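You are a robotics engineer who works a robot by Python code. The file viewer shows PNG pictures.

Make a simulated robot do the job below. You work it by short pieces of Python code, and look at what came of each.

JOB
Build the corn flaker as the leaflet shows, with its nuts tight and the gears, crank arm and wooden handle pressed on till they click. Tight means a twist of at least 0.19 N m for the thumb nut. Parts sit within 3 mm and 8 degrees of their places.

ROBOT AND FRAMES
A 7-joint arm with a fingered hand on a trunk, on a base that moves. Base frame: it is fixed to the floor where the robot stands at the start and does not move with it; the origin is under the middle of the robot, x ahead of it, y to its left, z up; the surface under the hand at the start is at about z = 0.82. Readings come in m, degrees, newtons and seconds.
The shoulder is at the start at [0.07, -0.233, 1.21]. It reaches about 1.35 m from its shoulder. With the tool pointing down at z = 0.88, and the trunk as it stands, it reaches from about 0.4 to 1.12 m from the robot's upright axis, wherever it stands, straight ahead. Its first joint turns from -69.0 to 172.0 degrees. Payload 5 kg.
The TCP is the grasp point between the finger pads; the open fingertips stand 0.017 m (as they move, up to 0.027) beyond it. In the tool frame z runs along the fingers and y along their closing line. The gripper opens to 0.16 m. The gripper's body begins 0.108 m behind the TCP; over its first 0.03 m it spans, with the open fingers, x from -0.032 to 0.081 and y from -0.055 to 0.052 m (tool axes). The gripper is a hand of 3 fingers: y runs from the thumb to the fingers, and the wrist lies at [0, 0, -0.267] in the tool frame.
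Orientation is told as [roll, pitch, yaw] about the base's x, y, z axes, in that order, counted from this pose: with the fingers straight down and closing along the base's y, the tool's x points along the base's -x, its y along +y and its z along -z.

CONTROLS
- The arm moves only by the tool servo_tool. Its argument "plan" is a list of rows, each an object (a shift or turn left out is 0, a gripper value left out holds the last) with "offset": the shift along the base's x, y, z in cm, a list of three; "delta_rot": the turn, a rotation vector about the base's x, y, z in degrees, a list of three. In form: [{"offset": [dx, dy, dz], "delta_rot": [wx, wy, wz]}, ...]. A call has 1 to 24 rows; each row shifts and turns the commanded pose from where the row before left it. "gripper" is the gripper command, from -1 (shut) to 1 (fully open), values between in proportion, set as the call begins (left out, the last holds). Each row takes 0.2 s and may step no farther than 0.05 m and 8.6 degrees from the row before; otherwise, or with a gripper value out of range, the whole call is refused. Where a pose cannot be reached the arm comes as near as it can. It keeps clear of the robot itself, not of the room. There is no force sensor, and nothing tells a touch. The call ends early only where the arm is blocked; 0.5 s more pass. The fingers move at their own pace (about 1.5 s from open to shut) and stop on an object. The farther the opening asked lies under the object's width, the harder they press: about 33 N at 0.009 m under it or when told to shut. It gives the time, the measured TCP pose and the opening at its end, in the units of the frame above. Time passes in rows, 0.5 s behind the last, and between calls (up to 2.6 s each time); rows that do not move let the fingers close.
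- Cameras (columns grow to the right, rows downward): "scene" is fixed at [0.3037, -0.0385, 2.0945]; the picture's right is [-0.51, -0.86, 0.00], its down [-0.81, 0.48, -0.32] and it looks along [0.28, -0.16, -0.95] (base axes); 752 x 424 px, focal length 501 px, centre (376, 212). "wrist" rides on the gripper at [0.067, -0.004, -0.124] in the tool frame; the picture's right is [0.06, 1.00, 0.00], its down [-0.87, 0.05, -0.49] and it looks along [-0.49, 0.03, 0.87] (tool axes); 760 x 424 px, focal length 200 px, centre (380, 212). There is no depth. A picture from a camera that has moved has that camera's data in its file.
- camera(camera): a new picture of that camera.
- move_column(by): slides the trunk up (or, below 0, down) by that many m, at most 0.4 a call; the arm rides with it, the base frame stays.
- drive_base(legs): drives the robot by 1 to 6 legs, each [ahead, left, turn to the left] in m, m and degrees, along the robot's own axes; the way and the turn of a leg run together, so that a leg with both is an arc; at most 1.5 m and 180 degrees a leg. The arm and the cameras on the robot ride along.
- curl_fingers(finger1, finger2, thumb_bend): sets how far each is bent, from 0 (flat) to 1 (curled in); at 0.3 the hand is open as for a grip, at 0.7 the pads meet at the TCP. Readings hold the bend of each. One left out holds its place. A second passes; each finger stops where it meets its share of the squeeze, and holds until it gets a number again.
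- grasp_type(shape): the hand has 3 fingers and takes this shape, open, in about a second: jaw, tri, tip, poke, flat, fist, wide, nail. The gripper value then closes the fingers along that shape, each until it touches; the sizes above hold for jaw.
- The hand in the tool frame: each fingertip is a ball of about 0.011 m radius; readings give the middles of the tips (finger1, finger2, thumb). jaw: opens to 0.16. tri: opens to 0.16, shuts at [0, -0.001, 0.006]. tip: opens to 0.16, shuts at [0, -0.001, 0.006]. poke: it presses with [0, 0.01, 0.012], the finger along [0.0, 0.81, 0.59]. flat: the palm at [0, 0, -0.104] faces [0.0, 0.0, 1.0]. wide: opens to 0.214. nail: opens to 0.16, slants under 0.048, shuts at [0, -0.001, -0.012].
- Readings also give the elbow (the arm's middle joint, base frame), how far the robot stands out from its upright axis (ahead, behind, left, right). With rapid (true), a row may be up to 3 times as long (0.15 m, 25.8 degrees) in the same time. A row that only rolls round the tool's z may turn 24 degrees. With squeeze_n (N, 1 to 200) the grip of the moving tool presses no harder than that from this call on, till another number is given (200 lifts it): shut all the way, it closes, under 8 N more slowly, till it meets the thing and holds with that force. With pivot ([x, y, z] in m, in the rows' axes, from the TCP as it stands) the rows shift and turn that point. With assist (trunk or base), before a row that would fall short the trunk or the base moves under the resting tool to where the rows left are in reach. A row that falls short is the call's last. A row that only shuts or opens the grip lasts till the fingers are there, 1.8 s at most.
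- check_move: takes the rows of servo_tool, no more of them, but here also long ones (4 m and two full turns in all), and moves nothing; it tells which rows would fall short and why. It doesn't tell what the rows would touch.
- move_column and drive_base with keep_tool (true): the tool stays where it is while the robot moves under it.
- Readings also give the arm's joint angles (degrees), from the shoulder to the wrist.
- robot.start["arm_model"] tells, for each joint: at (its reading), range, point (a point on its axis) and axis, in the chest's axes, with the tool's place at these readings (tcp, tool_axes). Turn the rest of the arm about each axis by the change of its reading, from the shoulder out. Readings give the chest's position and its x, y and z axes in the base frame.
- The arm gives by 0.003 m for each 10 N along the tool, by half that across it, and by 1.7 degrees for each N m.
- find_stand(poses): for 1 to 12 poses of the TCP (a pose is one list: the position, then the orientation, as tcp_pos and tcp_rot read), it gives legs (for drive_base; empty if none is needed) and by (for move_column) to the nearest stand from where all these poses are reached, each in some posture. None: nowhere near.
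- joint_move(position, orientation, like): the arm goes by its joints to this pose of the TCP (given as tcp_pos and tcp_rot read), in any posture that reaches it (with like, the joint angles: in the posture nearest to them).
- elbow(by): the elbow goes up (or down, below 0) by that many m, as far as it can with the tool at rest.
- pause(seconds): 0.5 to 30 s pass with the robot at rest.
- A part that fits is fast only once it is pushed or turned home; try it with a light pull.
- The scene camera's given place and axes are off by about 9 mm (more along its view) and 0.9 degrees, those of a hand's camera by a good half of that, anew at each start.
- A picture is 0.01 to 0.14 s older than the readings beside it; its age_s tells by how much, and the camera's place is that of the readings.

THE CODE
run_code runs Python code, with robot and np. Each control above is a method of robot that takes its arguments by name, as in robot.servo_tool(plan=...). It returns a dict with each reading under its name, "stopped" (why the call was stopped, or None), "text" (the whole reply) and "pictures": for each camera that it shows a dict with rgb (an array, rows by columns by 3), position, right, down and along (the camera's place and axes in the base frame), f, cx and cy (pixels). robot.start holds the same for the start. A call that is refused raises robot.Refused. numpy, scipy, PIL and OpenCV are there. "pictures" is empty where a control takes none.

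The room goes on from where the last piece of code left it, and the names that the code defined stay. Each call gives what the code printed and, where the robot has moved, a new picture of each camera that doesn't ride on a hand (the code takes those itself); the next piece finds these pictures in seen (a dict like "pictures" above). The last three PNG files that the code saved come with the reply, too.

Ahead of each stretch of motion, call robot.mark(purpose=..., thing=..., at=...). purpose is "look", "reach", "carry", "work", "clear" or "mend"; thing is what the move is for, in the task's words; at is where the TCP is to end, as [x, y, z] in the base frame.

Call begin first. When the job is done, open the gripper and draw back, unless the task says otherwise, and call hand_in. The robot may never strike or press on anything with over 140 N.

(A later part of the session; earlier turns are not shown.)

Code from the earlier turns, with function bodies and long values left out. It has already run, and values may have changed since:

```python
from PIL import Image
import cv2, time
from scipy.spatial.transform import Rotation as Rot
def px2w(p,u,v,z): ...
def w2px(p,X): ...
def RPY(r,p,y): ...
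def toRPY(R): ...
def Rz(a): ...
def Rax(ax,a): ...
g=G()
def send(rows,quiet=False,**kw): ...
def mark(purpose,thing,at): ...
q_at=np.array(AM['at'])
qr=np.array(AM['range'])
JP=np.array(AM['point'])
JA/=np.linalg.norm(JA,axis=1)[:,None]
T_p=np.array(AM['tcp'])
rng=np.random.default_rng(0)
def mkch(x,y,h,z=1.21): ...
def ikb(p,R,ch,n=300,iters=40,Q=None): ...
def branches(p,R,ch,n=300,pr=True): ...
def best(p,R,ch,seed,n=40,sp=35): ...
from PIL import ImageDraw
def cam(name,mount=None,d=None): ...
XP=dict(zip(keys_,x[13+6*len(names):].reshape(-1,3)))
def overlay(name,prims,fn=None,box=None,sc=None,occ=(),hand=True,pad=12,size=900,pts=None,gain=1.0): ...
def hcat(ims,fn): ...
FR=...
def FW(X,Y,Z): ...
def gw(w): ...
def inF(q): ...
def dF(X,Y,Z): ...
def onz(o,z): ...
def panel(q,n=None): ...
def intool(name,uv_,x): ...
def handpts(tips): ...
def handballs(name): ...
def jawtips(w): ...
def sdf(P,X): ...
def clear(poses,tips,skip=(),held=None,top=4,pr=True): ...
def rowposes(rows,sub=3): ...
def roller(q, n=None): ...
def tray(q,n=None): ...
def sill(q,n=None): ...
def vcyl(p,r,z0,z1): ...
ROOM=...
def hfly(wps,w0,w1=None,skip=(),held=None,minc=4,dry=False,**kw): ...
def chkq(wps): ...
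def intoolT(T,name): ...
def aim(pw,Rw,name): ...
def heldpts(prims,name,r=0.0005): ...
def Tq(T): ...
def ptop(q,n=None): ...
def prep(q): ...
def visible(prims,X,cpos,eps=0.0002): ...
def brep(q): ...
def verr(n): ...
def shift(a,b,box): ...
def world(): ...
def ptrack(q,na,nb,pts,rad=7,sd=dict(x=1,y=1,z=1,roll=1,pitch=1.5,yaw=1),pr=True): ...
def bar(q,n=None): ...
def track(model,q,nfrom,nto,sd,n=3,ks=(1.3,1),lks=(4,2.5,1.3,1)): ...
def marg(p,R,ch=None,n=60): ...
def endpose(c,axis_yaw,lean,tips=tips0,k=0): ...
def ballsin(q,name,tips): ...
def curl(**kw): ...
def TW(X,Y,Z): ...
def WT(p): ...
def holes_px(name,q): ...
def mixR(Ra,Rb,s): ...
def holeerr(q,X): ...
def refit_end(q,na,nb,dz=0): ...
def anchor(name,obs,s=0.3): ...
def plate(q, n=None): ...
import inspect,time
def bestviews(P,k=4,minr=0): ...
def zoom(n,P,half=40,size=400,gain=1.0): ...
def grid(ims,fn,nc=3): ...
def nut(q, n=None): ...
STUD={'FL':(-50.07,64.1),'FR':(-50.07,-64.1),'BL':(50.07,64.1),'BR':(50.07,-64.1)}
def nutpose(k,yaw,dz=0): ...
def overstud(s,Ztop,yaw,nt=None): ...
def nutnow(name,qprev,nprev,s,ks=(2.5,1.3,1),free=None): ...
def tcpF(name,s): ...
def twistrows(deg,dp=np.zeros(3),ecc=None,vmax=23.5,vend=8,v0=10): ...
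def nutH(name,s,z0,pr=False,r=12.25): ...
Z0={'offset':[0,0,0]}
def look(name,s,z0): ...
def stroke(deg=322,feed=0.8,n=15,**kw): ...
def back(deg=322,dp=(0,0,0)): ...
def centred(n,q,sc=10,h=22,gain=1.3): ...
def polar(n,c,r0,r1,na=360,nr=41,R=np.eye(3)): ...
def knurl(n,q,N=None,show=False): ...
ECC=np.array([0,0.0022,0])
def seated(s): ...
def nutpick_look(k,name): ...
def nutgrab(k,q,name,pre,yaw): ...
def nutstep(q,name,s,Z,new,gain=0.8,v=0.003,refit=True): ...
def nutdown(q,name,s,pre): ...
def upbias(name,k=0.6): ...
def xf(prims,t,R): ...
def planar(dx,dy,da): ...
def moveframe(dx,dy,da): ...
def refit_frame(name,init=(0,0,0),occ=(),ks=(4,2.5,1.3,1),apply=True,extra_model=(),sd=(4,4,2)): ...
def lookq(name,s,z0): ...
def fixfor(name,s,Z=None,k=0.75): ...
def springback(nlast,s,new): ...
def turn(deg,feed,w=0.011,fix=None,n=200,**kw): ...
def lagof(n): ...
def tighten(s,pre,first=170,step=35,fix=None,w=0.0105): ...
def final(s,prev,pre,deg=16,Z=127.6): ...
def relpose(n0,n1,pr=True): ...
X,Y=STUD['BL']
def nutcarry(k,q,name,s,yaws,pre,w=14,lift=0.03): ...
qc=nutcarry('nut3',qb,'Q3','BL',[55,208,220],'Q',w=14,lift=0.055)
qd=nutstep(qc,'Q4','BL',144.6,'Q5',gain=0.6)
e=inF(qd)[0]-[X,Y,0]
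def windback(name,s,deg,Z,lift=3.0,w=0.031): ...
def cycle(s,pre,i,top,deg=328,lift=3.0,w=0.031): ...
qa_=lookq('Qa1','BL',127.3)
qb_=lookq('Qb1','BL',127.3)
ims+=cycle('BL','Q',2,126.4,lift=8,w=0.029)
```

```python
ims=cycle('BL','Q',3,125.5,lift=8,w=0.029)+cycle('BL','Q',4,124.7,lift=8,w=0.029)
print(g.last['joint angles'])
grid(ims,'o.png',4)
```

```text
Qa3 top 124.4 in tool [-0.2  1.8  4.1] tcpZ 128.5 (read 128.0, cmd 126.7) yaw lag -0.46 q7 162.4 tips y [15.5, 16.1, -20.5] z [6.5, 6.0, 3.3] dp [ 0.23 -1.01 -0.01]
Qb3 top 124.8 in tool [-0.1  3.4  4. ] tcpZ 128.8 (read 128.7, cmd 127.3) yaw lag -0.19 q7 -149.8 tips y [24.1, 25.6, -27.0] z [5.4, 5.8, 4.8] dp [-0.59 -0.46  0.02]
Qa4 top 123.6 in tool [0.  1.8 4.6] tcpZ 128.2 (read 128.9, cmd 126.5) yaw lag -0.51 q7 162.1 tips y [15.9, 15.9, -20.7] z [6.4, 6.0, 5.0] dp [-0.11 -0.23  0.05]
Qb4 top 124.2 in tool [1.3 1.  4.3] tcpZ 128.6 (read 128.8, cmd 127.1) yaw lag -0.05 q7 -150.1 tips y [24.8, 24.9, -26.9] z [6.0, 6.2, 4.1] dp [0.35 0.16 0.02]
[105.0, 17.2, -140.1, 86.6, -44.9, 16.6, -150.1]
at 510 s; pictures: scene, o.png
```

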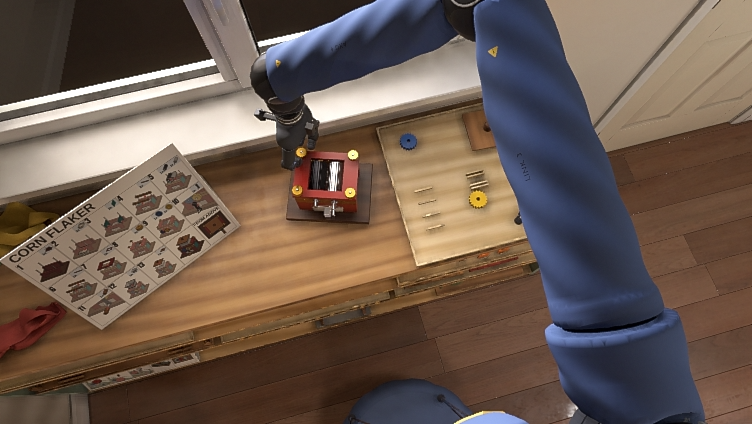

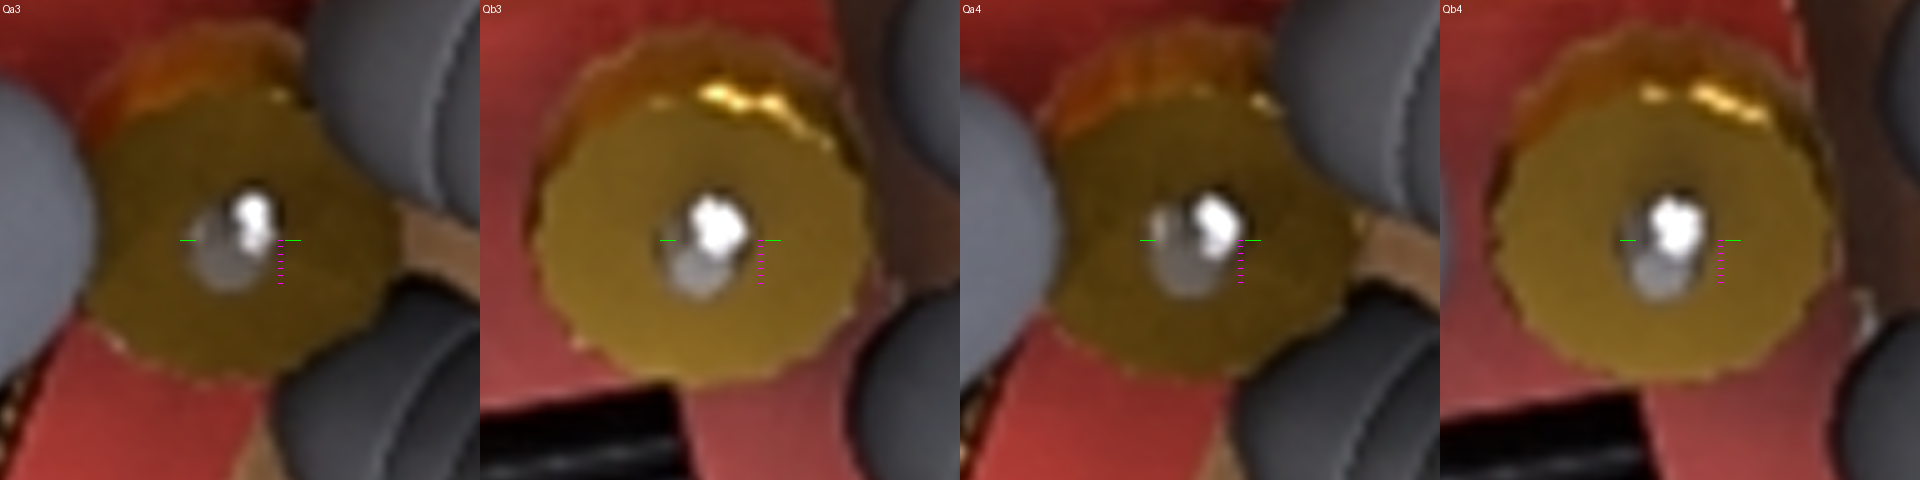

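```python
def tighten(s,pre,first=170,step=35,fix=None,w=0.0105,thr=0.2):
    turn(first,0.2,w=w,fix=fix); tot=first
    n=pre+'t0'; q=lookq(n,s,124.3); lag=lagof(n); i=0
    while lag<thr and g.last['joint angles'][6]<168-step and min(t_[1] for t_ in g.last['fingertips'][:2])>0.0135:
        i+=1; send(twistrows(step,ecc=ECC,vmax=7),quiet=True); tot+=step
        n=pre+'t%d'%i; q=lookq(n,s,124.3); lag=lagof(n)
    print('turned',tot); return n,q
nlast,qq=tighten('BL','Q',first=195,step=20,fix=fixfor('Qb4','BL',127.7),w=0.010,thr=0.15)
hcat([overlay(nlast,world(),box=[230,60,530,330],size=700,gain=1.3),centred(nlast,qq,h=26)],'o.png')
```

```text
Qt0 top 124.7 in tool [-0.1  1.8  2.5] tcpZ 127.2 (read 125.9, cmd 125.9) yaw lag -0.51 q7 31.0 tips y [17.1, 17.1, -18.3] z [5.2, 5.1, 4.1] dp [ 0.39  0.95 -0.24]
Qt1 top 125.0 in tool [0.  1.8 2.5] tcpZ 127.5 (read 126.5, cmd 125.9) yaw lag -0.36 q7 50.9 tips y [17.1, 17.1, -18.3] z [5.2, 5.1, 4.1] dp [ 0.2   0.01 -0.09]
Qt2 top 124.9 in tool [-0.5  1.2  3.2] tcpZ 128.1 (read 128.2, cmd 125.9) yaw lag -0.29 q7 71.4 tips y [17.1, 17.1, -18.3] z [5.2, 5.1, 4.1] dp [ 0.12  0.43 -0.05]
Qt3 top 123.1 in tool [-0.8  1.5  4.4] tcpZ 127.5 (read 126.2, cmd 125.9) yaw lag 0.04 q7 91.0 tips y [15.8, 17.1, -18.3] z [5.2, 5.1, 4.1] dp [0.24 0.52 0.1 ]
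Qt4 top 122.5 in tool [-1.2  2.1  5. ] tcpZ 127.5 (read 126.9, cmd 125.9) yaw lag 0.04 q7 111.3 tips y [15.8, 17.1, -18.3] z [5.2, 5.1, 4.1] dp [-0.2   0.28  0.1 ]
Qt5 top 122.2 in tool [-3.6  2.4  5. ] tcpZ 127.3 (read 126.3, cmd 125.9) yaw lag 0.27 q7 131.1 tips y [12.6, 18.4, -18.1] z [5.4, 6.3, 5.0] dp [ 0.63 -0.23  0.03]
turned 295
at 521 s; pictures: scene, o.png
```

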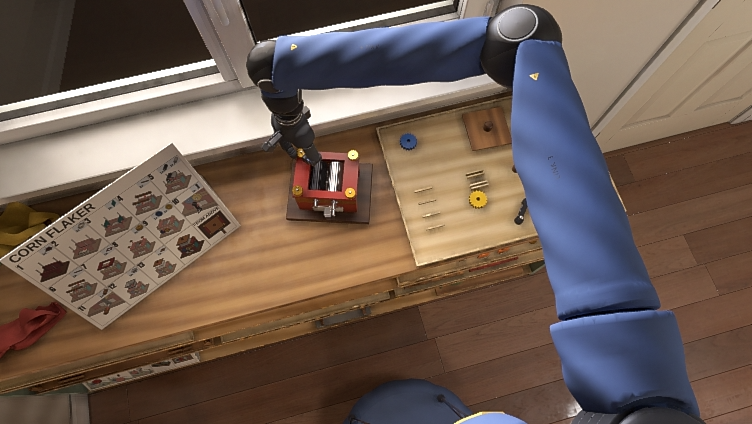

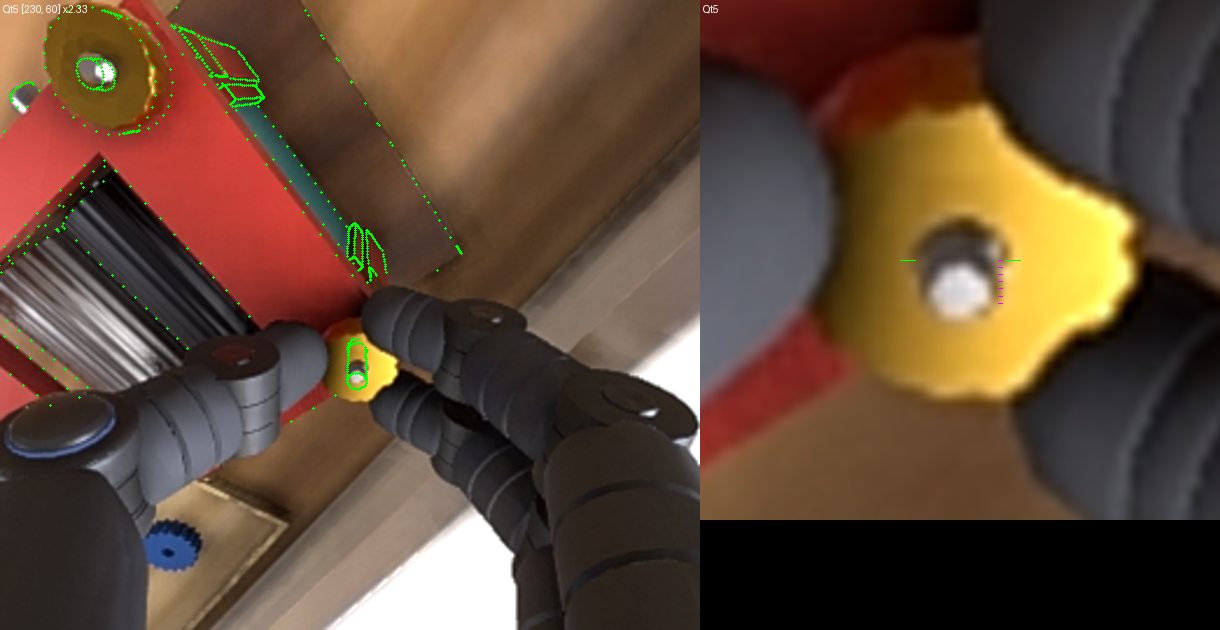

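```python
exec(inspect.getsource(springback).replace('gw(0.033)','gw(0.029)'))
springback(nlast,'BL','Qu'); relpose(nlast,'Qu')
q_=lookq('Qu2','BL',124.3); print(knurl('Qu2',q_,16))
```

```text
spring back [-0.146 -0.356 -0.645] -> 0.38 N m readings [-0.09 -0.44 -0.7 ] [ 1.5 -1.8  0.3]
Qt5 Qu n 63 d [ 1.58  -1.578  0.366 -0.176 -0.388 -0.574] med 0.29 T 0.34
Qu2 top 122.2 in tool [-1.5  1.4  5.3] tcpZ 127.5 (read 127.8, cmd 125.9) yaw lag -0.40 q7 131.8 tips y [25.7, 25.3, -28.2] z [6.2, 5.8, 5.6] dp [0.36 0.58 0.05]
(np.float64(11.2), np.float64(3.73))
at 522 s; pictures: scene
```

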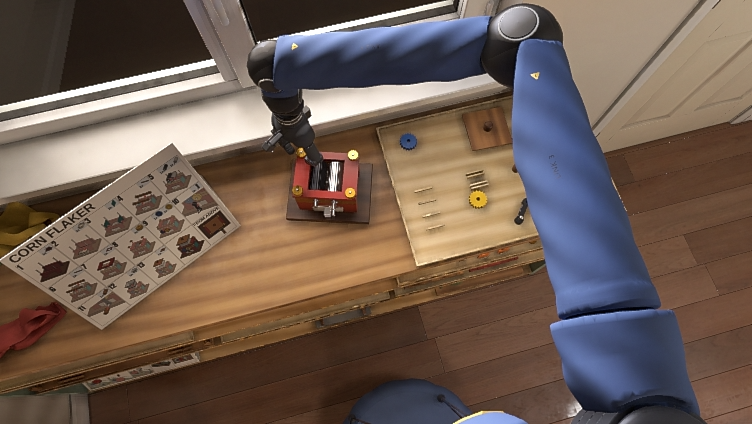

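```python
ROOM['nBL']=nut(seated('BL')); g.placed.append('nBL')
print(g.last['text'])
print(qr)
print(JP.round(3),JA.round(2),q_at,T_p)
print(FR['x'],FR['y'],FR['yaw'])
```

```text
clock: 521.8
tcp_pos: [0.8525, -0.147, 0.9696]
tcp_rot: [0.0, 0.0, -75.4]
grip_width: 0.0296
shape: jaw
bend: [0.62, 0.63, 0.63]
fingertips: [[0.0148, 0.0257, 0.0062], [-0.015, 0.0253, 0.0058], [0.0, -0.0282, 0.0056]]
joint angles: [89.2, 26.7, -108.3, 82.8, -71.5, 1.3, 131.8]
elbow: [0.5872, -0.454, 1.4694]
joints allow a turn about the tool's z of: [40.0, -320.0]
trunk travel left (down, up): [-0.88, 0.06]
robot x, y, heading: [-0.0017, 0.0006, -0.1]
stands out: [0.932, 0.28, 0.28, 0.555]
chest position: [0.0088, -0.0049, 1.4878]
chest axes: [[1.0, -0.0001, -0.0054], [0.0001, 1.0, 0.0034], [0.0054, -0.0034, 1.0]]
[[ -66.  170.]
 [ -23.  147.]
 [-147.  147.]
 [   2.  144.]
 [ -84.   84.]
 [-115.  115.]
 [-172.  172.]]
[[ 0.066 -0.139  0.001]
 [ 0.066 -0.227  0.002]
 [ 0.105 -0.344  0.117]
 [ 0.233 -0.606  0.383]
 [ 0.599 -0.417  0.275]
 [ 0.64  -0.457  0.2  ]
 [ 0.64  -0.457  0.145]] [[ 0.   -1.    0.  ]
 [-0.95  0.    0.32]
 [ 0.23 -0.69  0.68]
 [-0.13  0.67  0.73]
 [ 0.57 -0.55  0.61]
 [ 0.7   0.72 -0.  ]
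 [ 0.01 -0.01 -1.  ]] [-19.09 135.92  21.31 111.44 -67.15  37.19  45.91] [ 0.6416 -0.4592 -0.0663]
778.0544898401208 -173.2522787229307 -34.063981892330126
at 522 s; pictures: none, as the robot has not moved
```

```python
def Rlev(roll=0):
    """tool z along frame +X; roll 0: camera (tool x) up; 90: tool y up (thumb below, camera on the left); -90: thumb above"""
    z=dF(1000,0,0); x=np.array([0,0,1.0]); y=np.cross(z,x); R=np.c_[x,y,z]
    return R@Rz(-roll)
print(Rlev(0).round(2),Rlev(90).round(2))
POS={'gB':(FW(-80,23,79),Rlev(90)),'gYpre':(FW(-125,-23,79),Rlev(90)),'hpre':(FW(-190,-23,22),Rlev(0)),'h':(FW(-135,-23,22),Rlev(0)),
 'pB':(np.array([0.795,-0.43,0.847]),RPY(0,0,-16)),'pY':(np.array([0.555,-0.498,0.847]),RPY(0,0,-16)),'pC':(np.array([0.48,-0.6,0.847]),RPY(0,0,-16)),'pH':(np.array([0.576,-0.64,0.865]),RPY(0,0,-16)),
 'hop':(np.array([0.67,-0.795,0.89]),RPY(0,0,-16)),'top':(FW(0,0,190),RPY(0,0,-16))}
def bm(p,R,ch,n=24):
    m,q=best(p,R,ch,[90,35,-120,95,-50,-20,60],n=n,sp=32); return m
t0=time.time(); res=[]
for x,y,h in [(0,0,0),(0,0,-20),(0,0,-40),(-0.1,0.1,-10),(-0.1,0.1,-30),(-0.15,0.2,-20),(0,0.1,-20),(0,0.1,-40),(0,0.2,-20),(0,0.2,-40),(0,0.2,-60),(0.1,0.2,-40),(0.1,0.3,-40),(0.1,0.3,-60),(0,0.3,-30),(0,0.3,-50)]:
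    for z in (1.1,1.3,1.5):
        ch=mkch(x,y,h,z); ms=[bm(p,R,ch) for p,R in POS.values()]
        print((x,y,h,z),' '.join('%s %3.0f'%(k,m) for k,m in zip(POS,ms)))
print(time.time()-t0)
```

```text
[[ 0.   -0.56  0.83]
 [ 0.   -0.83 -0.56]
 [ 1.    0.    0.  ]] [[ 0.56 -0.    0.83]
 [ 0.83 -0.   -0.56]
 [ 0.    1.    0.  ]]
(0, 0, 0, 1.1) gB  -1 gYpre  -1 hpre  -1 h  -1 pB  12 pY   1 pC  -1 pH  -1 hop  -1 top  14
(0, 0, 0, 1.3) gB  -1 gYpre  -1 hpre  -1 h  -1 pB  20 pY  14 pC   6 pH  11 hop  12 top  19
(0, 0, 0, 1.5) gB  -1 gYpre  -1 hpre  -1 h  -1 pB  27 pY  28 pC  29 pH  27 hop  26 top  22
(0, 0, -20, 1.1) gB  -1 gYpre  -1 hpre  -1 h  -1 pB  18 pY  17 pC  11 pH  13 hop   9 top  21
(0, 0, -20, 1.3) gB  -1 gYpre  -1 hpre  -1 h  -1 pB  18 pY  19 pC  19 pH  15 hop  17 top  22
(0, 0, -20, 1.5) gB  -1 gYpre  -1 hpre  -1 h  -1 pB  26 pY  27 pC  28 pH  26 hop  25 top  23
(0, 0, -40, 1.1) gB  -1 gYpre  -1 hpre  -1 h  -1 pB  16 pY  20 pC  19 pH  17 hop  10 top   5
(0, 0, -40, 1.3) gB   0 gYpre  -1 hpre  -1 h  -1 pB  16 pY  21 pC  22 pH  22 hop  17 top   7
(0, 0, -40, 1.5) gB   2 gYpre   1 hpre  -1 h   1 pB  13 pY  25 pC  27 pH  25 hop  20 top   6
(-0.1, 0.1, -10, 1.1) gB   0 gYpre  -1 hpre  -1 h  -1 pB  13 pY   9 pC   6 pH   7 hop  -1 top  13
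(-0.1, 0.1, -10, 1.3) gB   2 gYpre  -1 hpre  -1 h  -1 pB  18 pY  19 pC  17 pH  17 hop  12 top  18
(-0.1, 0.1, -10, 1.5) gB   7 gYpre   1 hpre  -1 h   2 pB  25 pY  28 pC  28 pH  27 hop   1 top  21
(-0.1, 0.1, -30, 1.1) gB   9 gYpre   3 hpre  -1 h   2 pB   9 pY  18 pC  16 pH  14 hop  -1 top   8
(-0.1, 0.1, -30, 1.3) gB  10 gYpre   4 hpre  -1 h   4 pB  14 pY  22 pC  15 pH  20 hop  -1 top  13
(-0.1, 0.1, -30, 1.5) gB  12 gYpre   9 hpre   5 h   9 pB  -1 pY  27 pC  27 pH  25 hop  -1 top  13
(-0.15, 0.2, -20, 1.1) gB  14 gYpre  11 hpre   3 h   9 pB  -1 pY  13 pC  10 pH   6 hop  -1 top   4
(-0.15, 0.2, -20, 1.3) gB  16 gYpre   9 hpre   4 h   1 pB  -1 pY  18 pC  19 pH  15 hop  -1 top  13
(-0.15, 0.2, -20, 1.5) gB  14 gYpre  11 hpre   7 h   6 pB  -1 pY  27 pC  27 pH  23 hop  -1 top  19
(0, 0.1, -20, 1.1) gB  -1 gYpre  -1 hpre  -1 h  -1 pB  16 pY  13 pC   8 pH  11 hop   5 top  16
(0, 0.1, -20, 1.3) gB  -1 gYpre  -1 hpre  -1 h  -1 pB  21 pY  19 pC  17 pH  18 hop  16 top  21
(0, 0.1, -20, 1.5) gB   1 gYpre  -1 hpre  -1 h  -1 pB  26 pY  23 pC  28 pH  26 hop  23 top  23
(0, 0.1, -40, 1.1) gB   4 gYpre  -1 hpre  -1 h  -1 pB  16 pY  15 pC  17 pH  16 hop  -1 top   9
(0, 0.1, -40, 1.3) gB   4 gYpre  -1 hpre  -1 h  -1 pB  18 pY  23 pC  21 pH  21 hop  -1 top  12
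(0, 0.1, -40, 1.5) gB   8 gYpre   2 hpre  -1 h   1 pB  11 pY  26 pC  23 pH  24 hop  -1 top  12
(0, 0.2, -20, 1.1) gB   2 gYpre  -1 hpre  -1 h  -1 pB  14 pY   8 pC   7 pH   9 hop  -1 top  15
(0, 0.2, -20, 1.3) gB   1 gYpre  -1 hpre  -1 h  -1 pB  18 pY  18 pC  17 pH  18 hop  -1 top  18
(0, 0.2, -20, 1.5) gB   4 gYpre  -1 hpre  -1 h  -1 pB  24 pY  28 pC  28 pH  26 hop  -1 top  23
(0, 0.2, -40, 1.1) gB  11 gYpre   6 hpre  -1 h   4 pB  12 pY  17 pC  16 pH  13 hop  -1 top  13
(0, 0.2, -40, 1.3) gB   9 gYpre   5 hpre  -1 h   4 pB  16 pY  22 pC  20 pH  18 hop  -1 top  16
(0, 0.2, -40, 1.5) gB   9 gYpre   5 hpre   0 h   5 pB  -1 pY  26 pC  26 pH  25 hop  -1 top  15
(0, 0.2, -60, 1.1) gB  10 gYpre  15 hpre   8 h  12 pB  -1 pY  19 pC  16 pH   7 hop  -1 top  -1
(0, 0.2, -60, 1.3) gB   0 gYpre   7 hpre   3 h   4 pB  -1 pY  21 pC  21 pH  11 hop  -1 top  -1
(0, 0.2, -60, 1.5) gB  14 gYpre  13 hpre   6 h  14 pB  -1 pY  18 pC  24 pH  -1 hop  -1 top  -1
(0.1, 0.2, -40, 1.1) gB   2 gYpre  -1 hpre  -1 h  -1 pB  16 pY  15 pC  12 pH  14 hop  -1 top  20
(0.1, 0.2, -40, 1.3) gB   0 gYpre  -1 hpre  -1 h  -1 pB  21 pY  21 pC  19 pH  20 hop  -1 top  24
(0.1, 0.2, -40, 1.5) gB   3 gYpre  -1 hpre  -1 h  -1 pB  25 pY  26 pC  26 pH  26 hop  -1 top  24
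(0.1, 0.3, -40, 1.1) gB  11 gYpre   8 hpre  -1 h   4 pB  14 pY  15 pC  12 pH  11 hop  -1 top  19
(0.1, 0.3, -40, 1.3) gB   6 gYpre   0 hpre  -1 h  -1 pB  18 pY  20 pC  19 pH  17 hop  -1 top  23
(0.1, 0.3, -40, 1.5) gB   9 gYpre   2 hpre  -1 h   0 pB  21 pY  27 pC  26 pH  24 hop  -1 top  24
(0.1, 0.3, -60, 1.1) gB  21 gYpre  17 hpre   8 h  13 pB  -1 pY  19 pC  16 pH   6 hop  -1 top   4
(0.1, 0.3, -60, 1.3) gB   8 gYpre  10 hpre   0 h   7 pB  -1 pY  22 pC  21 pH  13 hop  -1 top   7
(0.1, 0.3, -60, 1.5) gB  23 gYpre  21 hpre   9 h  18 pB  -1 pY  24 pC  24 pH  -1 hop  -1 top   7
(0, 0.3, -30, 1.1) gB  15 gYpre  11 hpre   2 h   7 pB   7 pY  13 pC  10 pH   8 hop  -1 top  14
(0, 0.3, -30, 1.3) gB  11 gYpre   6 hpre  -1 h   5 pB  16 pY  17 pC  18 pH  17 hop  -1 top  20
(0, 0.3, -30, 1.5) gB   8 gYpre   5 hpre  -1 h   5 pB  -1 pY  26 pC  27 pH  24 hop  -1 top  21
(0, 0.3, -50, 1.1) gB  23 gYpre  20 hpre  11 h  17 pB  -1 pY  17 pC  14 pH  -1 hop  -1 top   1
(0, 0.3, -50, 1.3) gB  13 gYpre  14 hpre  -1 h  10 pB  -1 pY  21 pC  18 pH  -1 hop  -1 top   6
(0, 0.3, -50, 1.5) gB  25 gYpre  17 hpre  11 h  16 pB  -1 pY  24 pC  23 pH  -1 hop  -1 top   6
18.9470112323761
at 522 s; pictures: none, as the robot has not moved
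```

```python
for z in (1.05,1.25,1.5):
    ch=mkch(0,0,0,z)
    for k in ('gB','hpre','pB','pY','pC','pH'):
        print(z,k); branches(*POS[k],ch,n=250)
poses=[[float(x) for x in list(p)+list(toRPY(R))] for p,R in POS.values()]
print(robot.find_stand(poses=poses)['text'] if isinstance(robot.find_stand(poses=poses),dict) else robot.find_stand(poses=poses))
```

```text
1.05 gB
    m  4 [ 16. -18. -37. 128.  80. -12. -61.] elbow [ 0.25 -0.03  0.56]
1.05 hpre
    m  6 [  1. -17. -49. 136.  78.   0.  30.] elbow [ 0.1  -0.04  0.52]
1.05 pB
    m 11 [-50. 136.  42.  94. -70.  27.  59.] elbow [ 0.41 -0.6   1.31]
    m 10 [128. -13. 131.  96.  56.  33. 117.] elbow [ 0.52 -0.13  1.37]
    m  9 [ 128.   46. -133.   93.  -75.   25.   57.] elbow [ 0.41 -0.61  1.29]
1.05 pY
    m 20 [-16. 125.  11. 124. -64.  23.  64.] elbow [ 0.19 -0.68  1.36]
    m 15 [143.  -8. 131. 125.  37.  28.  85.] elbow [ 0.43 -0.18  1.48]
    m  0 [ 153.   68. -147.  123.  -82.   19.   62.] elbow [ 0.2  -0.74  1.25]
1.05 pC
    m 20 [  3. 124. -13. 124. -62.  23.  51.] elbow [ 0.09 -0.69  1.37]
    m 19 [133.  -4. 112. 125.  51.  25.  75.] elbow [ 0.49 -0.22  1.42]
1.05 pH
    m 22 [140.   3. 125. 112.  38.  34.  81.] elbow [ 0.44 -0.29  1.47]
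    m 21 [-11. 126.  -2. 110. -63.  28.  46.] elbow [ 0.16 -0.68  1.37]
1.25 gB
    m 12 [  2. -11. -36. 117.  70.  -5. -35.] elbow [ 0.12 -0.1   0.71]
1.25 hpre
    m 13 [-12. -10. -42. 121.  70.   5.  59.] elbow [-0.02 -0.11  0.71]
1.25 pB
    m 18 [ 109.   48. -128.   93.  -66.   12.   59.] elbow [ 0.45 -0.63  1.36]
    m 11 [114. -11. 136.  95.  48.  20. 114.] elbow [ 0.58 -0.14  1.45]
    m  6 [-60. 140.  30.  95. -49.  20.  66.] elbow [ 0.47 -0.57  1.45]
1.25 pY
    m 22 [-44. 114.  23. 122. -61.   3.  63.] elbow [ 0.26 -0.73  1.41]
    m 13 [121.  -5. 134. 123.  40.   7.  87.] elbow [ 0.56 -0.21  1.52]
    m  9 [ 117.   74. -129.  121.  -75.   -0.   61.] elbow [ 0.24 -0.76  1.32]
1.25 pC
    m 21 [109.  -1. 115. 123.  60.   4.  78.] elbow [ 0.6  -0.25  1.42]
    m 21 [-15. 111. -11. 123. -57.   4.  51.] elbow [ 0.15 -0.75  1.44]
1.25 pH
    m 29 [-30. 118.   1. 110. -53.  13.  48.] elbow [ 0.23 -0.72  1.46]
    m 24 [116.   3. 123. 110.  50.  14.  85.] elbow [ 0.58 -0.29  1.48]
    m  6 [ 130.   79. -141.  108.  -78.    3.   42.] elbow [ 0.18 -0.77  1.31]
1.5 gB
    m 15 [ -2.  -5. -35.  91.  69.   4.  -5.] elbow [ 0.08 -0.15  0.94]
1.5 hpre
    m 15 [-13.  -8. -35.  92.  68.  14.  89.] elbow [-0.03 -0.13  0.96]
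1.5 pB
    m 27 [  84.   45. -120.   80.  -56.    2.   53.] elbow [ 0.48 -0.6   1.44]
    m 13 [ 91. -10. 134.  81.  47.   7. 123.] elbow [ 0.62 -0.16  1.49]
    m  8 [  21.    6.   13.   85.    5. -107.  -93.] elbow [ 0.31 -0.3   1.  ]
1.5 pY
    m 29 [  81.   68. -118.  108.  -55.  -14.   52.] elbow [ 0.3  -0.74  1.45]
    m 14 [ 89.  -9. 129. 108.  53. -13. 101.] elbow [ 0.62 -0.17  1.46]
    m  2 [   2.    2.   27.  110.    3. -113. -105.] elbow [ 0.12 -0.27  0.94]
1.5 pC
    m 30 [  74.   81. -112.  108.  -54.  -13.   40.] elbow [ 0.18 -0.78  1.46]
    m 22 [ 83.  -1. 122. 108.  61. -16.  91.] elbow [ 0.62 -0.25  1.41]
    m  2 [   2.    1.   43.  110.   -1. -113. -115.] elbow [ 0.12 -0.27  0.94]
    m  1 [-65. 127.  -4. 110. -17.  -4.  56.] elbow [ 0.39 -0.68  1.62]
1.5 pH
    m 28 [  82.   75. -116.   97.  -56.   -6.   37.] elbow [ 0.24 -0.76  1.46]
    m 23 [ 85.   1. 120.  96.  61.  -8.  99.] elbow [ 0.62 -0.27  1.43]
    m  2 [  11.    6.   41.  100.   -7. -113. -109.] elbow [ 0.21 -0.32  0.96]
    m  0 [-66. 131.  -0. 100. -18.   7.  57.] elbow [ 0.41 -0.65  1.62]
solution.py:74: UserWarning: Gimbal lock detected. Setting third angle to zero since it is not possible to uniquely determine all angles.
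legs: []
by: 0.0
at 522 s; pictures: scene
```

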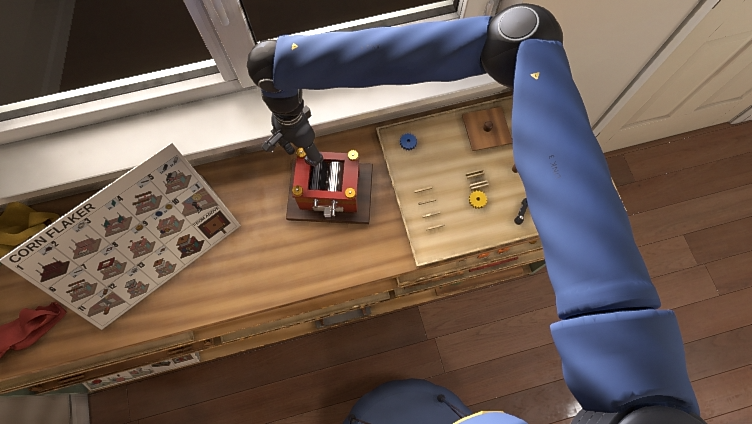

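```python
def bestD(p,R,ch,n=30,seed=(5,0,-5,90,30,-55,0),sp=(15,10,25,15,30,40,90)):
    Q=np.clip(np.array(seed)+rng.normal(0,1,(n,7))*sp,qr[:,0],qr[:,1])
    Q,pts=ikb(np.array(p,float),R,ch,Q=Q,iters=25)
    ok=(np.abs(Q[:,2])<75)&(Q[:,0]<60)&(Q[:,1]<50) if len(Q) else []
    if not np.any(ok): return -1,None,None
    Q=Q[ok];pts=pts[ok]; mg=np.minimum(Q-qr[:,0],qr[:,1]-Q)[:,:6].min(1); i=mg.argmax(); return mg[i],Q[i],pts[i,3]
P2=dict(POS); P2['pY+']=(POS['pY'][0]+[0,0,0.03],POS['pY'][1]); P2['pH+']=(POS['pH'][0]+[0,0,0.03],POS['pH'][1]); P2['pB']=(POS['pB'][0],Rax(np.array([0.2714,0.9625,0]),-4)@POS['pB'][1])
t0=time.time()
for x,y,h in [(0,0,0),(-0.08,0,0),(-0.15,0,0),(-0.08,0,-15),(-0.15,0,-15),(-0.08,0.08,-10),(-0.15,0.08,-10),(-0.2,0.05,-15),(-0.1,0,10),(-0.15,0.05,5)]:
    ch=mkch(x,y,h,1.545); o={k:bestD(p,R,ch) for k,(p,R) in P2.items()}
    er=lambda k: np.hypot(*(o[k][2][:2]-[x,y])) if o[k][1] is not None else 0
    print((x,y,h),' '.join('%s %3.0f'%(k,v[0]) for k,v in o.items()),'elbow r %.2f %.2f'%(er('gYpre'),er('hpre')))
print(time.time()-t0)
```

```text
(0, 0, 0) gB  15 gYpre  17 hpre  12 h  13 pB  16 pY   7 pC   7 pH   7 hop  12 top  -1 pY+   3 pH+   3 elbow r 0.15 0.11
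(-0.08, 0, 0) gB  16 gYpre  14 hpre  13 h  14 pB  21 pY   8 pC   8 pH   9 hop  19 top  -1 pY+   5 pH+   6 elbow r 0.20 0.12
(-0.15, 0, 0) gB  16 gYpre  16 hpre  13 h  14 pB  30 pY  10 pC   9 pH  12 hop  30 top   1 pY+   7 pH+   9 elbow r 0.22 0.19
(-0.08, 0, -15) gB  13 gYpre  15 hpre  13 h  13 pB  25 pY   9 pC   9 pH  11 hop  28 top   1 pY+   6 pH+   8 elbow r 0.18 0.15
(-0.15, 0, -15) gB  11 gYpre  14 hpre  11 h  10 pB  26 pY  12 pC  11 pH  15 hop  28 top   7 pY+   9 pH+  12 elbow r 0.24 0.20
(-0.08, 0.08, -10) gB  19 gYpre  21 hpre  17 h  18 pB  29 pY  10 pC  10 pH  13 hop  31 top  -1 pY+   7 pH+  10 elbow r 0.22 0.16
(-0.15, 0.08, -10) gB  18 gYpre  17 hpre  18 h  17 pB  33 pY  12 pC  12 pH  17 hop  -1 top   5 pY+  10 pH+  14 elbow r 0.22 0.21
(-0.2, 0.05, -15) gB  11 gYpre  16 hpre   7 h  14 pB  -1 pY  16 pC  14 pH  24 hop  -1 top  11 pY+  13 pH+  19 elbow r 0.29 0.17
(-0.1, 0, 10) gB  16 gYpre  17 hpre  14 h  14 pB  19 pY   8 pC   8 pH   9 hop  19 top  -1 pY+   4 pH+   6 elbow r 0.18 0.14
(-0.15, 0.05, 5) gB  19 gYpre  20 hpre  16 h  19 pB  27 pY  10 pC  10 pH  13 hop  31 top   0 pY+   7 pH+  10 elbow r 0.22 0.20
5.052137851715088
at 522 s; pictures: none, as the robot has not moved
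```

```python
cands=[]
for n,p in g.pics.items():
    if p['cam']!='wrist': continue
    C=cam(n); sc_=0
    for P in ([-0.45,0.3,0],[-0.5,0,0],[-0.45,-0.3,0],[-0.2,0.4,0]):
        d=np.array(P)-C['position']
        if d@C['along']<0.1: continue
        u,v=w2px(C,np.array(P,float))
        if 10<u<750 and 10<v<414 and not (v>200 and abs(u-385)<60+(v-175)*1.1): sc_+=1
    if sc_>=2: cands.append((sc_,round(C['position'][2],2),n))
cands.sort(reverse=True); print(cands[:25])
ims=[]
a=np.linspace(0,2*np.pi,60)
for n in [c[2] for c in cands[:40:7]]:
    C=cam(n); im=Image.fromarray(np.clip(C['rgb']*1.4,0,255).astype(np.uint8)); dr=ImageDraw.Draw(im); dr.text((3,3),n,fill=(255,255,255))
    for cx,cy,col in ((0,0,(0,255,0)),(-0.15,0.06,(255,0,255))):
        P=np.c_[cx+0.28*np.cos(a),cy+0.28*np.sin(a),0*a]
        for (u,v),z in zip(w2px(C,P),(P-C['position'])@C['along']):
            if z>0: dr.ellipse([u-1,v-1,u+1,v+1],fill=col)
    ims.append(im)
grid(ims,'o.png',2)
```

```text
[(4, np.float64(1.13), 'U13'), (4, np.float64(1.12), 'U14'), (4, np.float64(1.11), 'U15'), (4, np.float64(1.09), 'Qa4'), (4, np.float64(1.09), 'Qa3'), (4, np.float64(1.09), 'Qa2'), (4, np.float64(1.09), 'Qa1'), (4, np.float64(1.09), 'Mt0'), (4, np.float64(1.07), 'U17'), (4, np.float64(1.07), 'U16'), (4, np.float64(1.02), 'R1'), (4, np.float64(1.01), 'R2'), (4, np.float64(1.0), 'C1'), (4, np.float64(0.99), 'C3b'), (4, np.float64(0.99), 'C3'), (4, np.float64(0.97), 'C2'), (3, np.float64(1.12), 'Q4'), (3, np.float64(1.12), 'O4'), (3, np.float64(1.12), 'N5'), (3, np.float64(1.12), 'M4'), (3, np.float64(1.11), 'Q6'), (3, np.float64(1.11), 'Q5'), (3, np.float64(1.11), 'O6'), (3, np.float64(1.11), 'O5'), (3, np.float64(1.11), 'N7')]
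at 522 s; pictures: o.png
```

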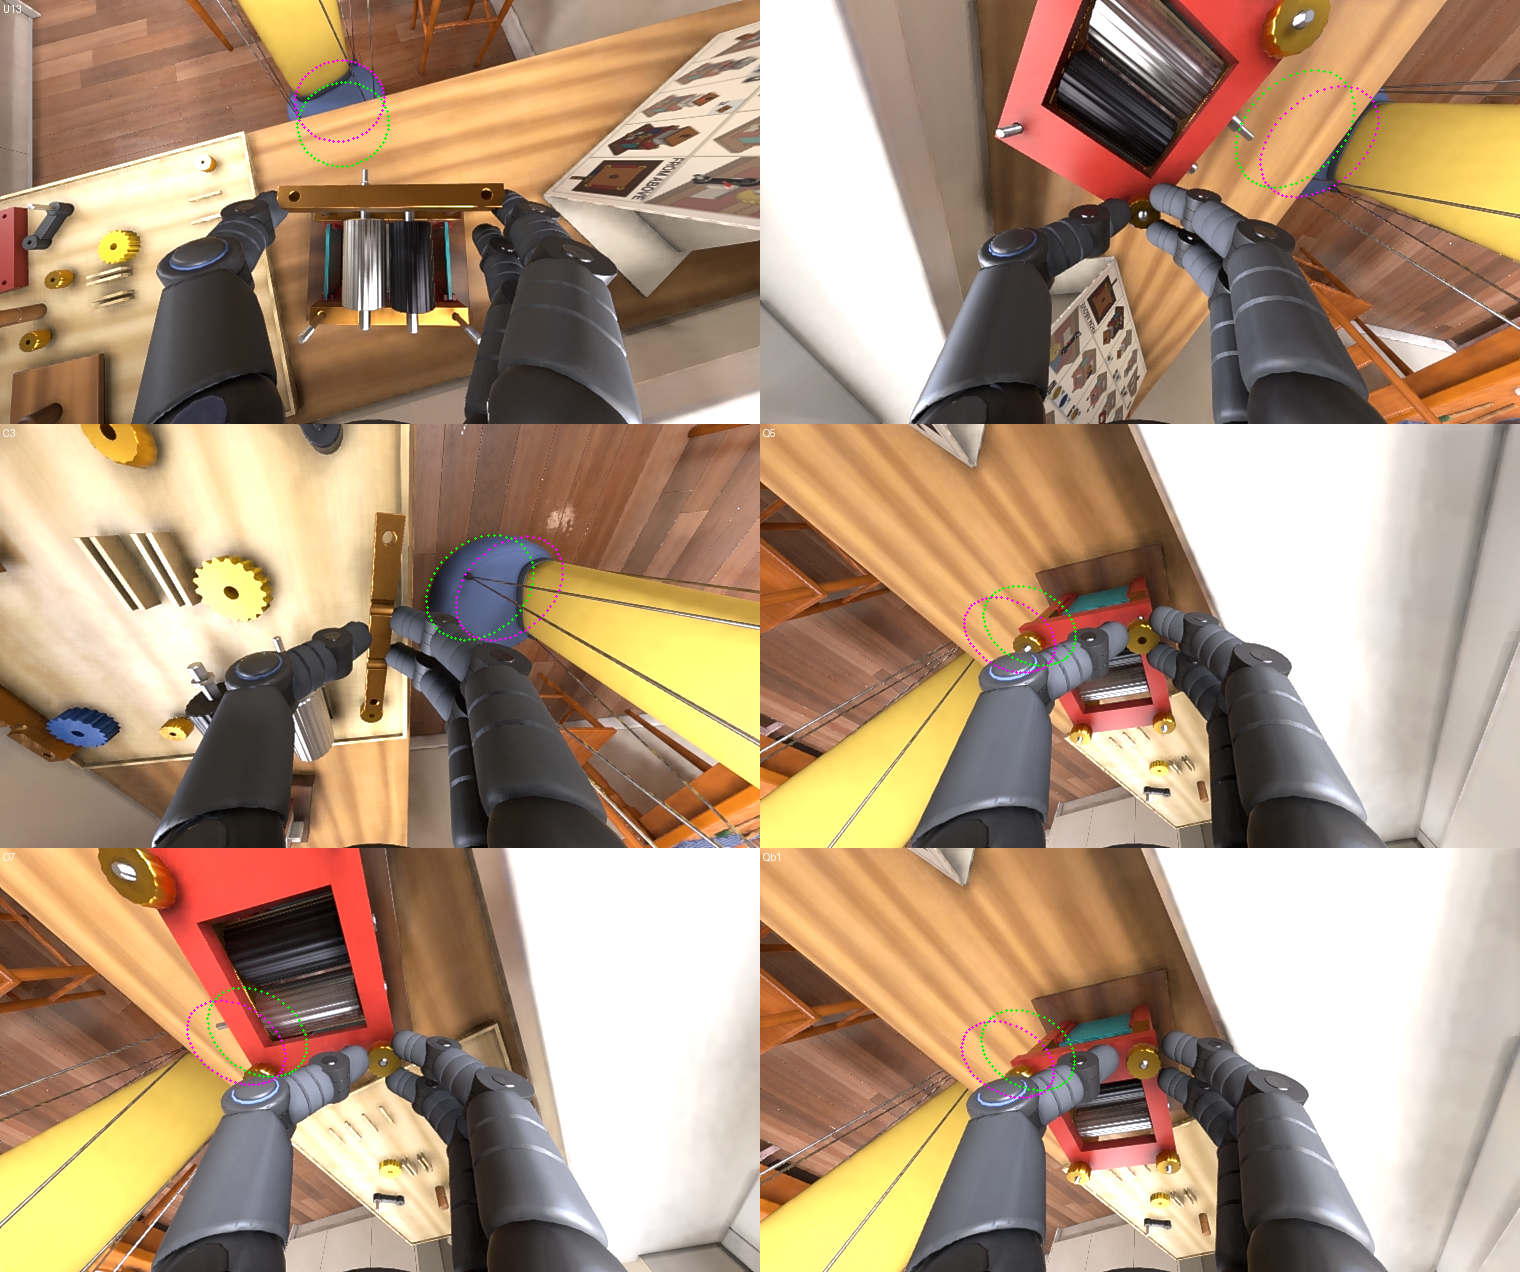

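```python
C=cam('U13')
for uv in [(231,52),(415,72),(497,55)]: print(uv,px2w(C,*uv,0).round(2))
def floormap(n,ext=(-1.3,0.5,-0.9,0.9),res=0.003):
    C=cam(n); xs=np.arange(ext[1],ext[0],-res); ys=np.arange(ext[3],ext[2],-res); Xg,Yg=np.meshgrid(xs,ys,indexing='ij')
    P=np.stack([Xg,Yg,0*Xg],-1); uv=w2px(C,P).astype(np.float32); z=(P-C['position'])@C['along']; uv[z<0.05]=-10
    im=Image.fromarray(cv2.remap(np.clip(C['rgb']*1.4,0,255).astype(np.uint8),uv[...,0],uv[...,1],cv2.INTER_LINEAR)); dr=ImageDraw.Draw(im); dr.text((3,3),n,fill=(255,255,255))
    for cx,cy,col in ((0,0,(0,255,0)),(-0.15,0.06,(255,0,255))):
        u=(ext[3]-cy)/res;v=(ext[1]-cx)/res;r=0.28/res; dr.ellipse([u-r,v-r,u+r,v+r],outline=col)
    return im
grid([floormap(n) for n in ['U13','C3','C1','R1','N5','Qa4']],'o.png',3)
```

```text
(231, 52) [-0.84 -0.38  0.  ]
(415, 72) [-0.06  0.56  0.  ]
(497, 55) [0.12 1.07 0.  ]
at 522 s; pictures: o.png
```

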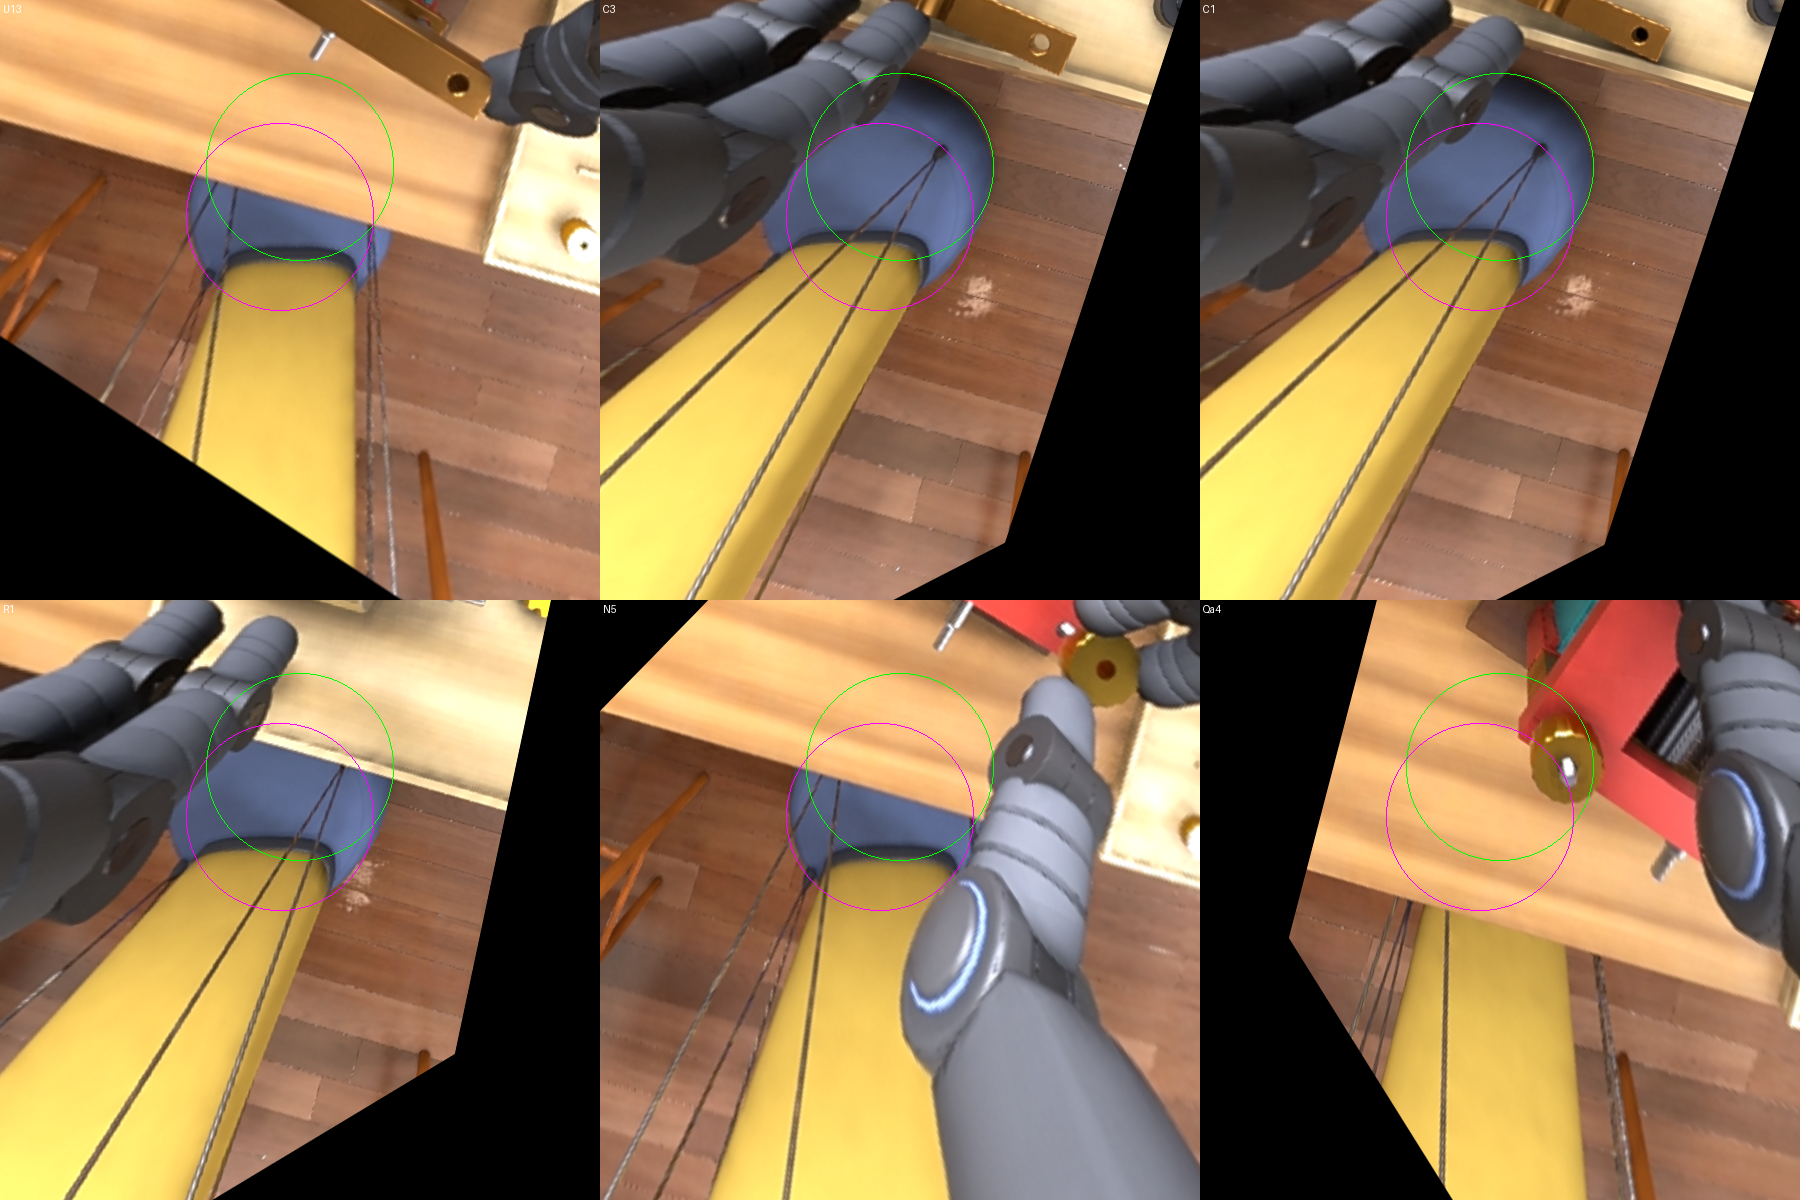

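```python
print(list(XP.keys()))
def goodviews(P,k=8):
    out=[]
    for z,n,u,v in bestviews(P,60):
        C=cam(n); d=np.array(P)-C['position']; el=np.degrees(np.arcsin(-d[2]/np.linalg.norm(d))); out.append((float(z),n,u,v,round(el)))
    return out[:k]
for k in ('blue','yellow','crH','hand'): print(k,goodviews(XP[k],16))
```

```text
['bFR', 'bFL', 'bBR', 'wFRtop', 'wFLtop', 'wFRbot', 'wBRtop', 'wBLtop', 'seamR', 'seamL', 'blue', 'nut1', 'barAh1', 'barAh2', 'yellow', 'nut2', 'nut3', 'plate1', 'plate2', 'lid1', 'lid2', 'dFR', 'dFL', 'dBR', 'dBL', 'kFR', 'kFL', 'dFLb', 'p1R', 'p1L', 'p2R', 'p2L', 'tBL', 'tFL', 'tBR', 'sillT', 'rollB1', 'rollB2', 'rollS1', 'rollS2', 'hand', 'knob', 'hop1', 'hop2', 'hop3', 'crH', 'crP', 'nut4']
blue [(0.098, 'U2', 461, 187, 14), (0.1, 'U3', 458, 144, 25), (0.108, 'N2', 295, 90, 69), (0.108, 'N3', 295, 90, 69), (0.129, 'U1', 446, 162, 21), (0.13, 'N4', 311, 93, 73), (0.163, 'U5b', 431, 256, 50), (0.164, 'U5', 431, 256, 50), (0.169, 'B2', 321, 262, 45), (0.17, 'U4', 428, 250, 52), (0.173, 'N1', 326, 94, 77), (0.174, 'R2', 106, 179, 34), (0.182, 'O2', 76, 280, 22), (0.184, 'O3', 78, 277, 22), (0.186, 'R1', 125, 173, 36), (0.187, 'B3', 326, 246, 49)]
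yellow [(0.118, 'Q2', 631, 133, 40), (0.119, 'Q3', 630, 136, 40), (0.128, 'C2', 211, 180, 49), (0.131, 'Q1', 605, 128, 44), (0.144, 'N2', 646, 216, 32), (0.144, 'N3', 646, 216, 32), (0.147, 'C3', 232, 170, 54), (0.147, 'C3b', 234, 171, 54), (0.152, 'C1', 237, 172, 54), (0.165, 'N4', 612, 202, 36), (0.172, 'P2', 298, 166, 63), (0.187, 'O2', 349, 292, 38), (0.188, 'O3', 350, 291, 39), (0.189, 'K2', 515, 258, 40), (0.192, 'P1', 307, 161, 65), (0.196, 'P3', 308, 158, 66)]
crH [(0.148, 'O2', 481, 223, 49), (0.148, 'O3', 481, 221, 49), (0.16, 'O1', 473, 211, 53), (0.185, 'N1', 715, 130, 33), (0.194, 'M3', 121, 299, 22), (0.194, 'T3', 369, 308, 35), (0.195, 'M2', 124, 300, 22), (0.209, 'K2', 617, 297, 26), (0.21, 'M1', 142, 288, 25), (0.211, 'T4', 368, 291, 39), (0.223, 'T5', 372, 272, 44), (0.225, 'T2', 369, 281, 41), (0.227, 'K3', 601, 280, 29), (0.227, 'K3b', 600, 280, 29), (0.227, 'K3c', 601, 280, 29), (0.231, 'P2', 277, 268, 39)]
hand [(0.095, 'O2', 375, 138, 81), (0.095, 'O3', 376, 136, 81), (0.102, 'V5', 636, 177, 37), (0.104, 'Q2', 390, 174, 71), (0.104, 'Q3', 389, 177, 70), (0.105, 'V2', 629, 246, -1), (0.107, 'O1', 374, 131, 82), (0.109, 'V3', 623, 209, 5), (0.109, 'V7', 606, 241, -1), (0.11, 'V4', 620, 173, 39), (0.113, 'V8', 599, 203, 7), (0.117, 'Q1', 386, 164, 74), (0.126, 'V6', 578, 211, 6), (0.135, 'V1', 575, 200, 8), (0.156, 'K3', 720, 217, 28), (0.156, 'K3b', 720, 218, 28)]
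at 522 s; pictures: none, as the robot has not moved
```

```python
d=np.array([0,0,-0.006]); cm=(XP['crH']+XP['crP'])/2; cm[2]=0.842
grid([zoom(n,P,h,size=420,gain=gn) for n,P,h,gn in [('U2',XP['blue']+d,75,1.5),('U1',XP['blue']+d,60,1.5),('N2',XP['blue']+d,65,1.4),('N2',XP['yellow']+d,65,1.1),
  ('T3',cm,55,2),('K2',cm,65,2),('P2',cm,50,2),('N1',cm,60,2),('M3',cm,70,2),('V3',XP['hand']+[0,0,-0.02],65,1.4),('V6',XP['hand']+[0,0,-0.02],55,1.4),('V1',XP['hand']+[0,0,-0.02],55,1.4)]],'o.png',4)
```

```text
at 522 s; pictures: o.png
```

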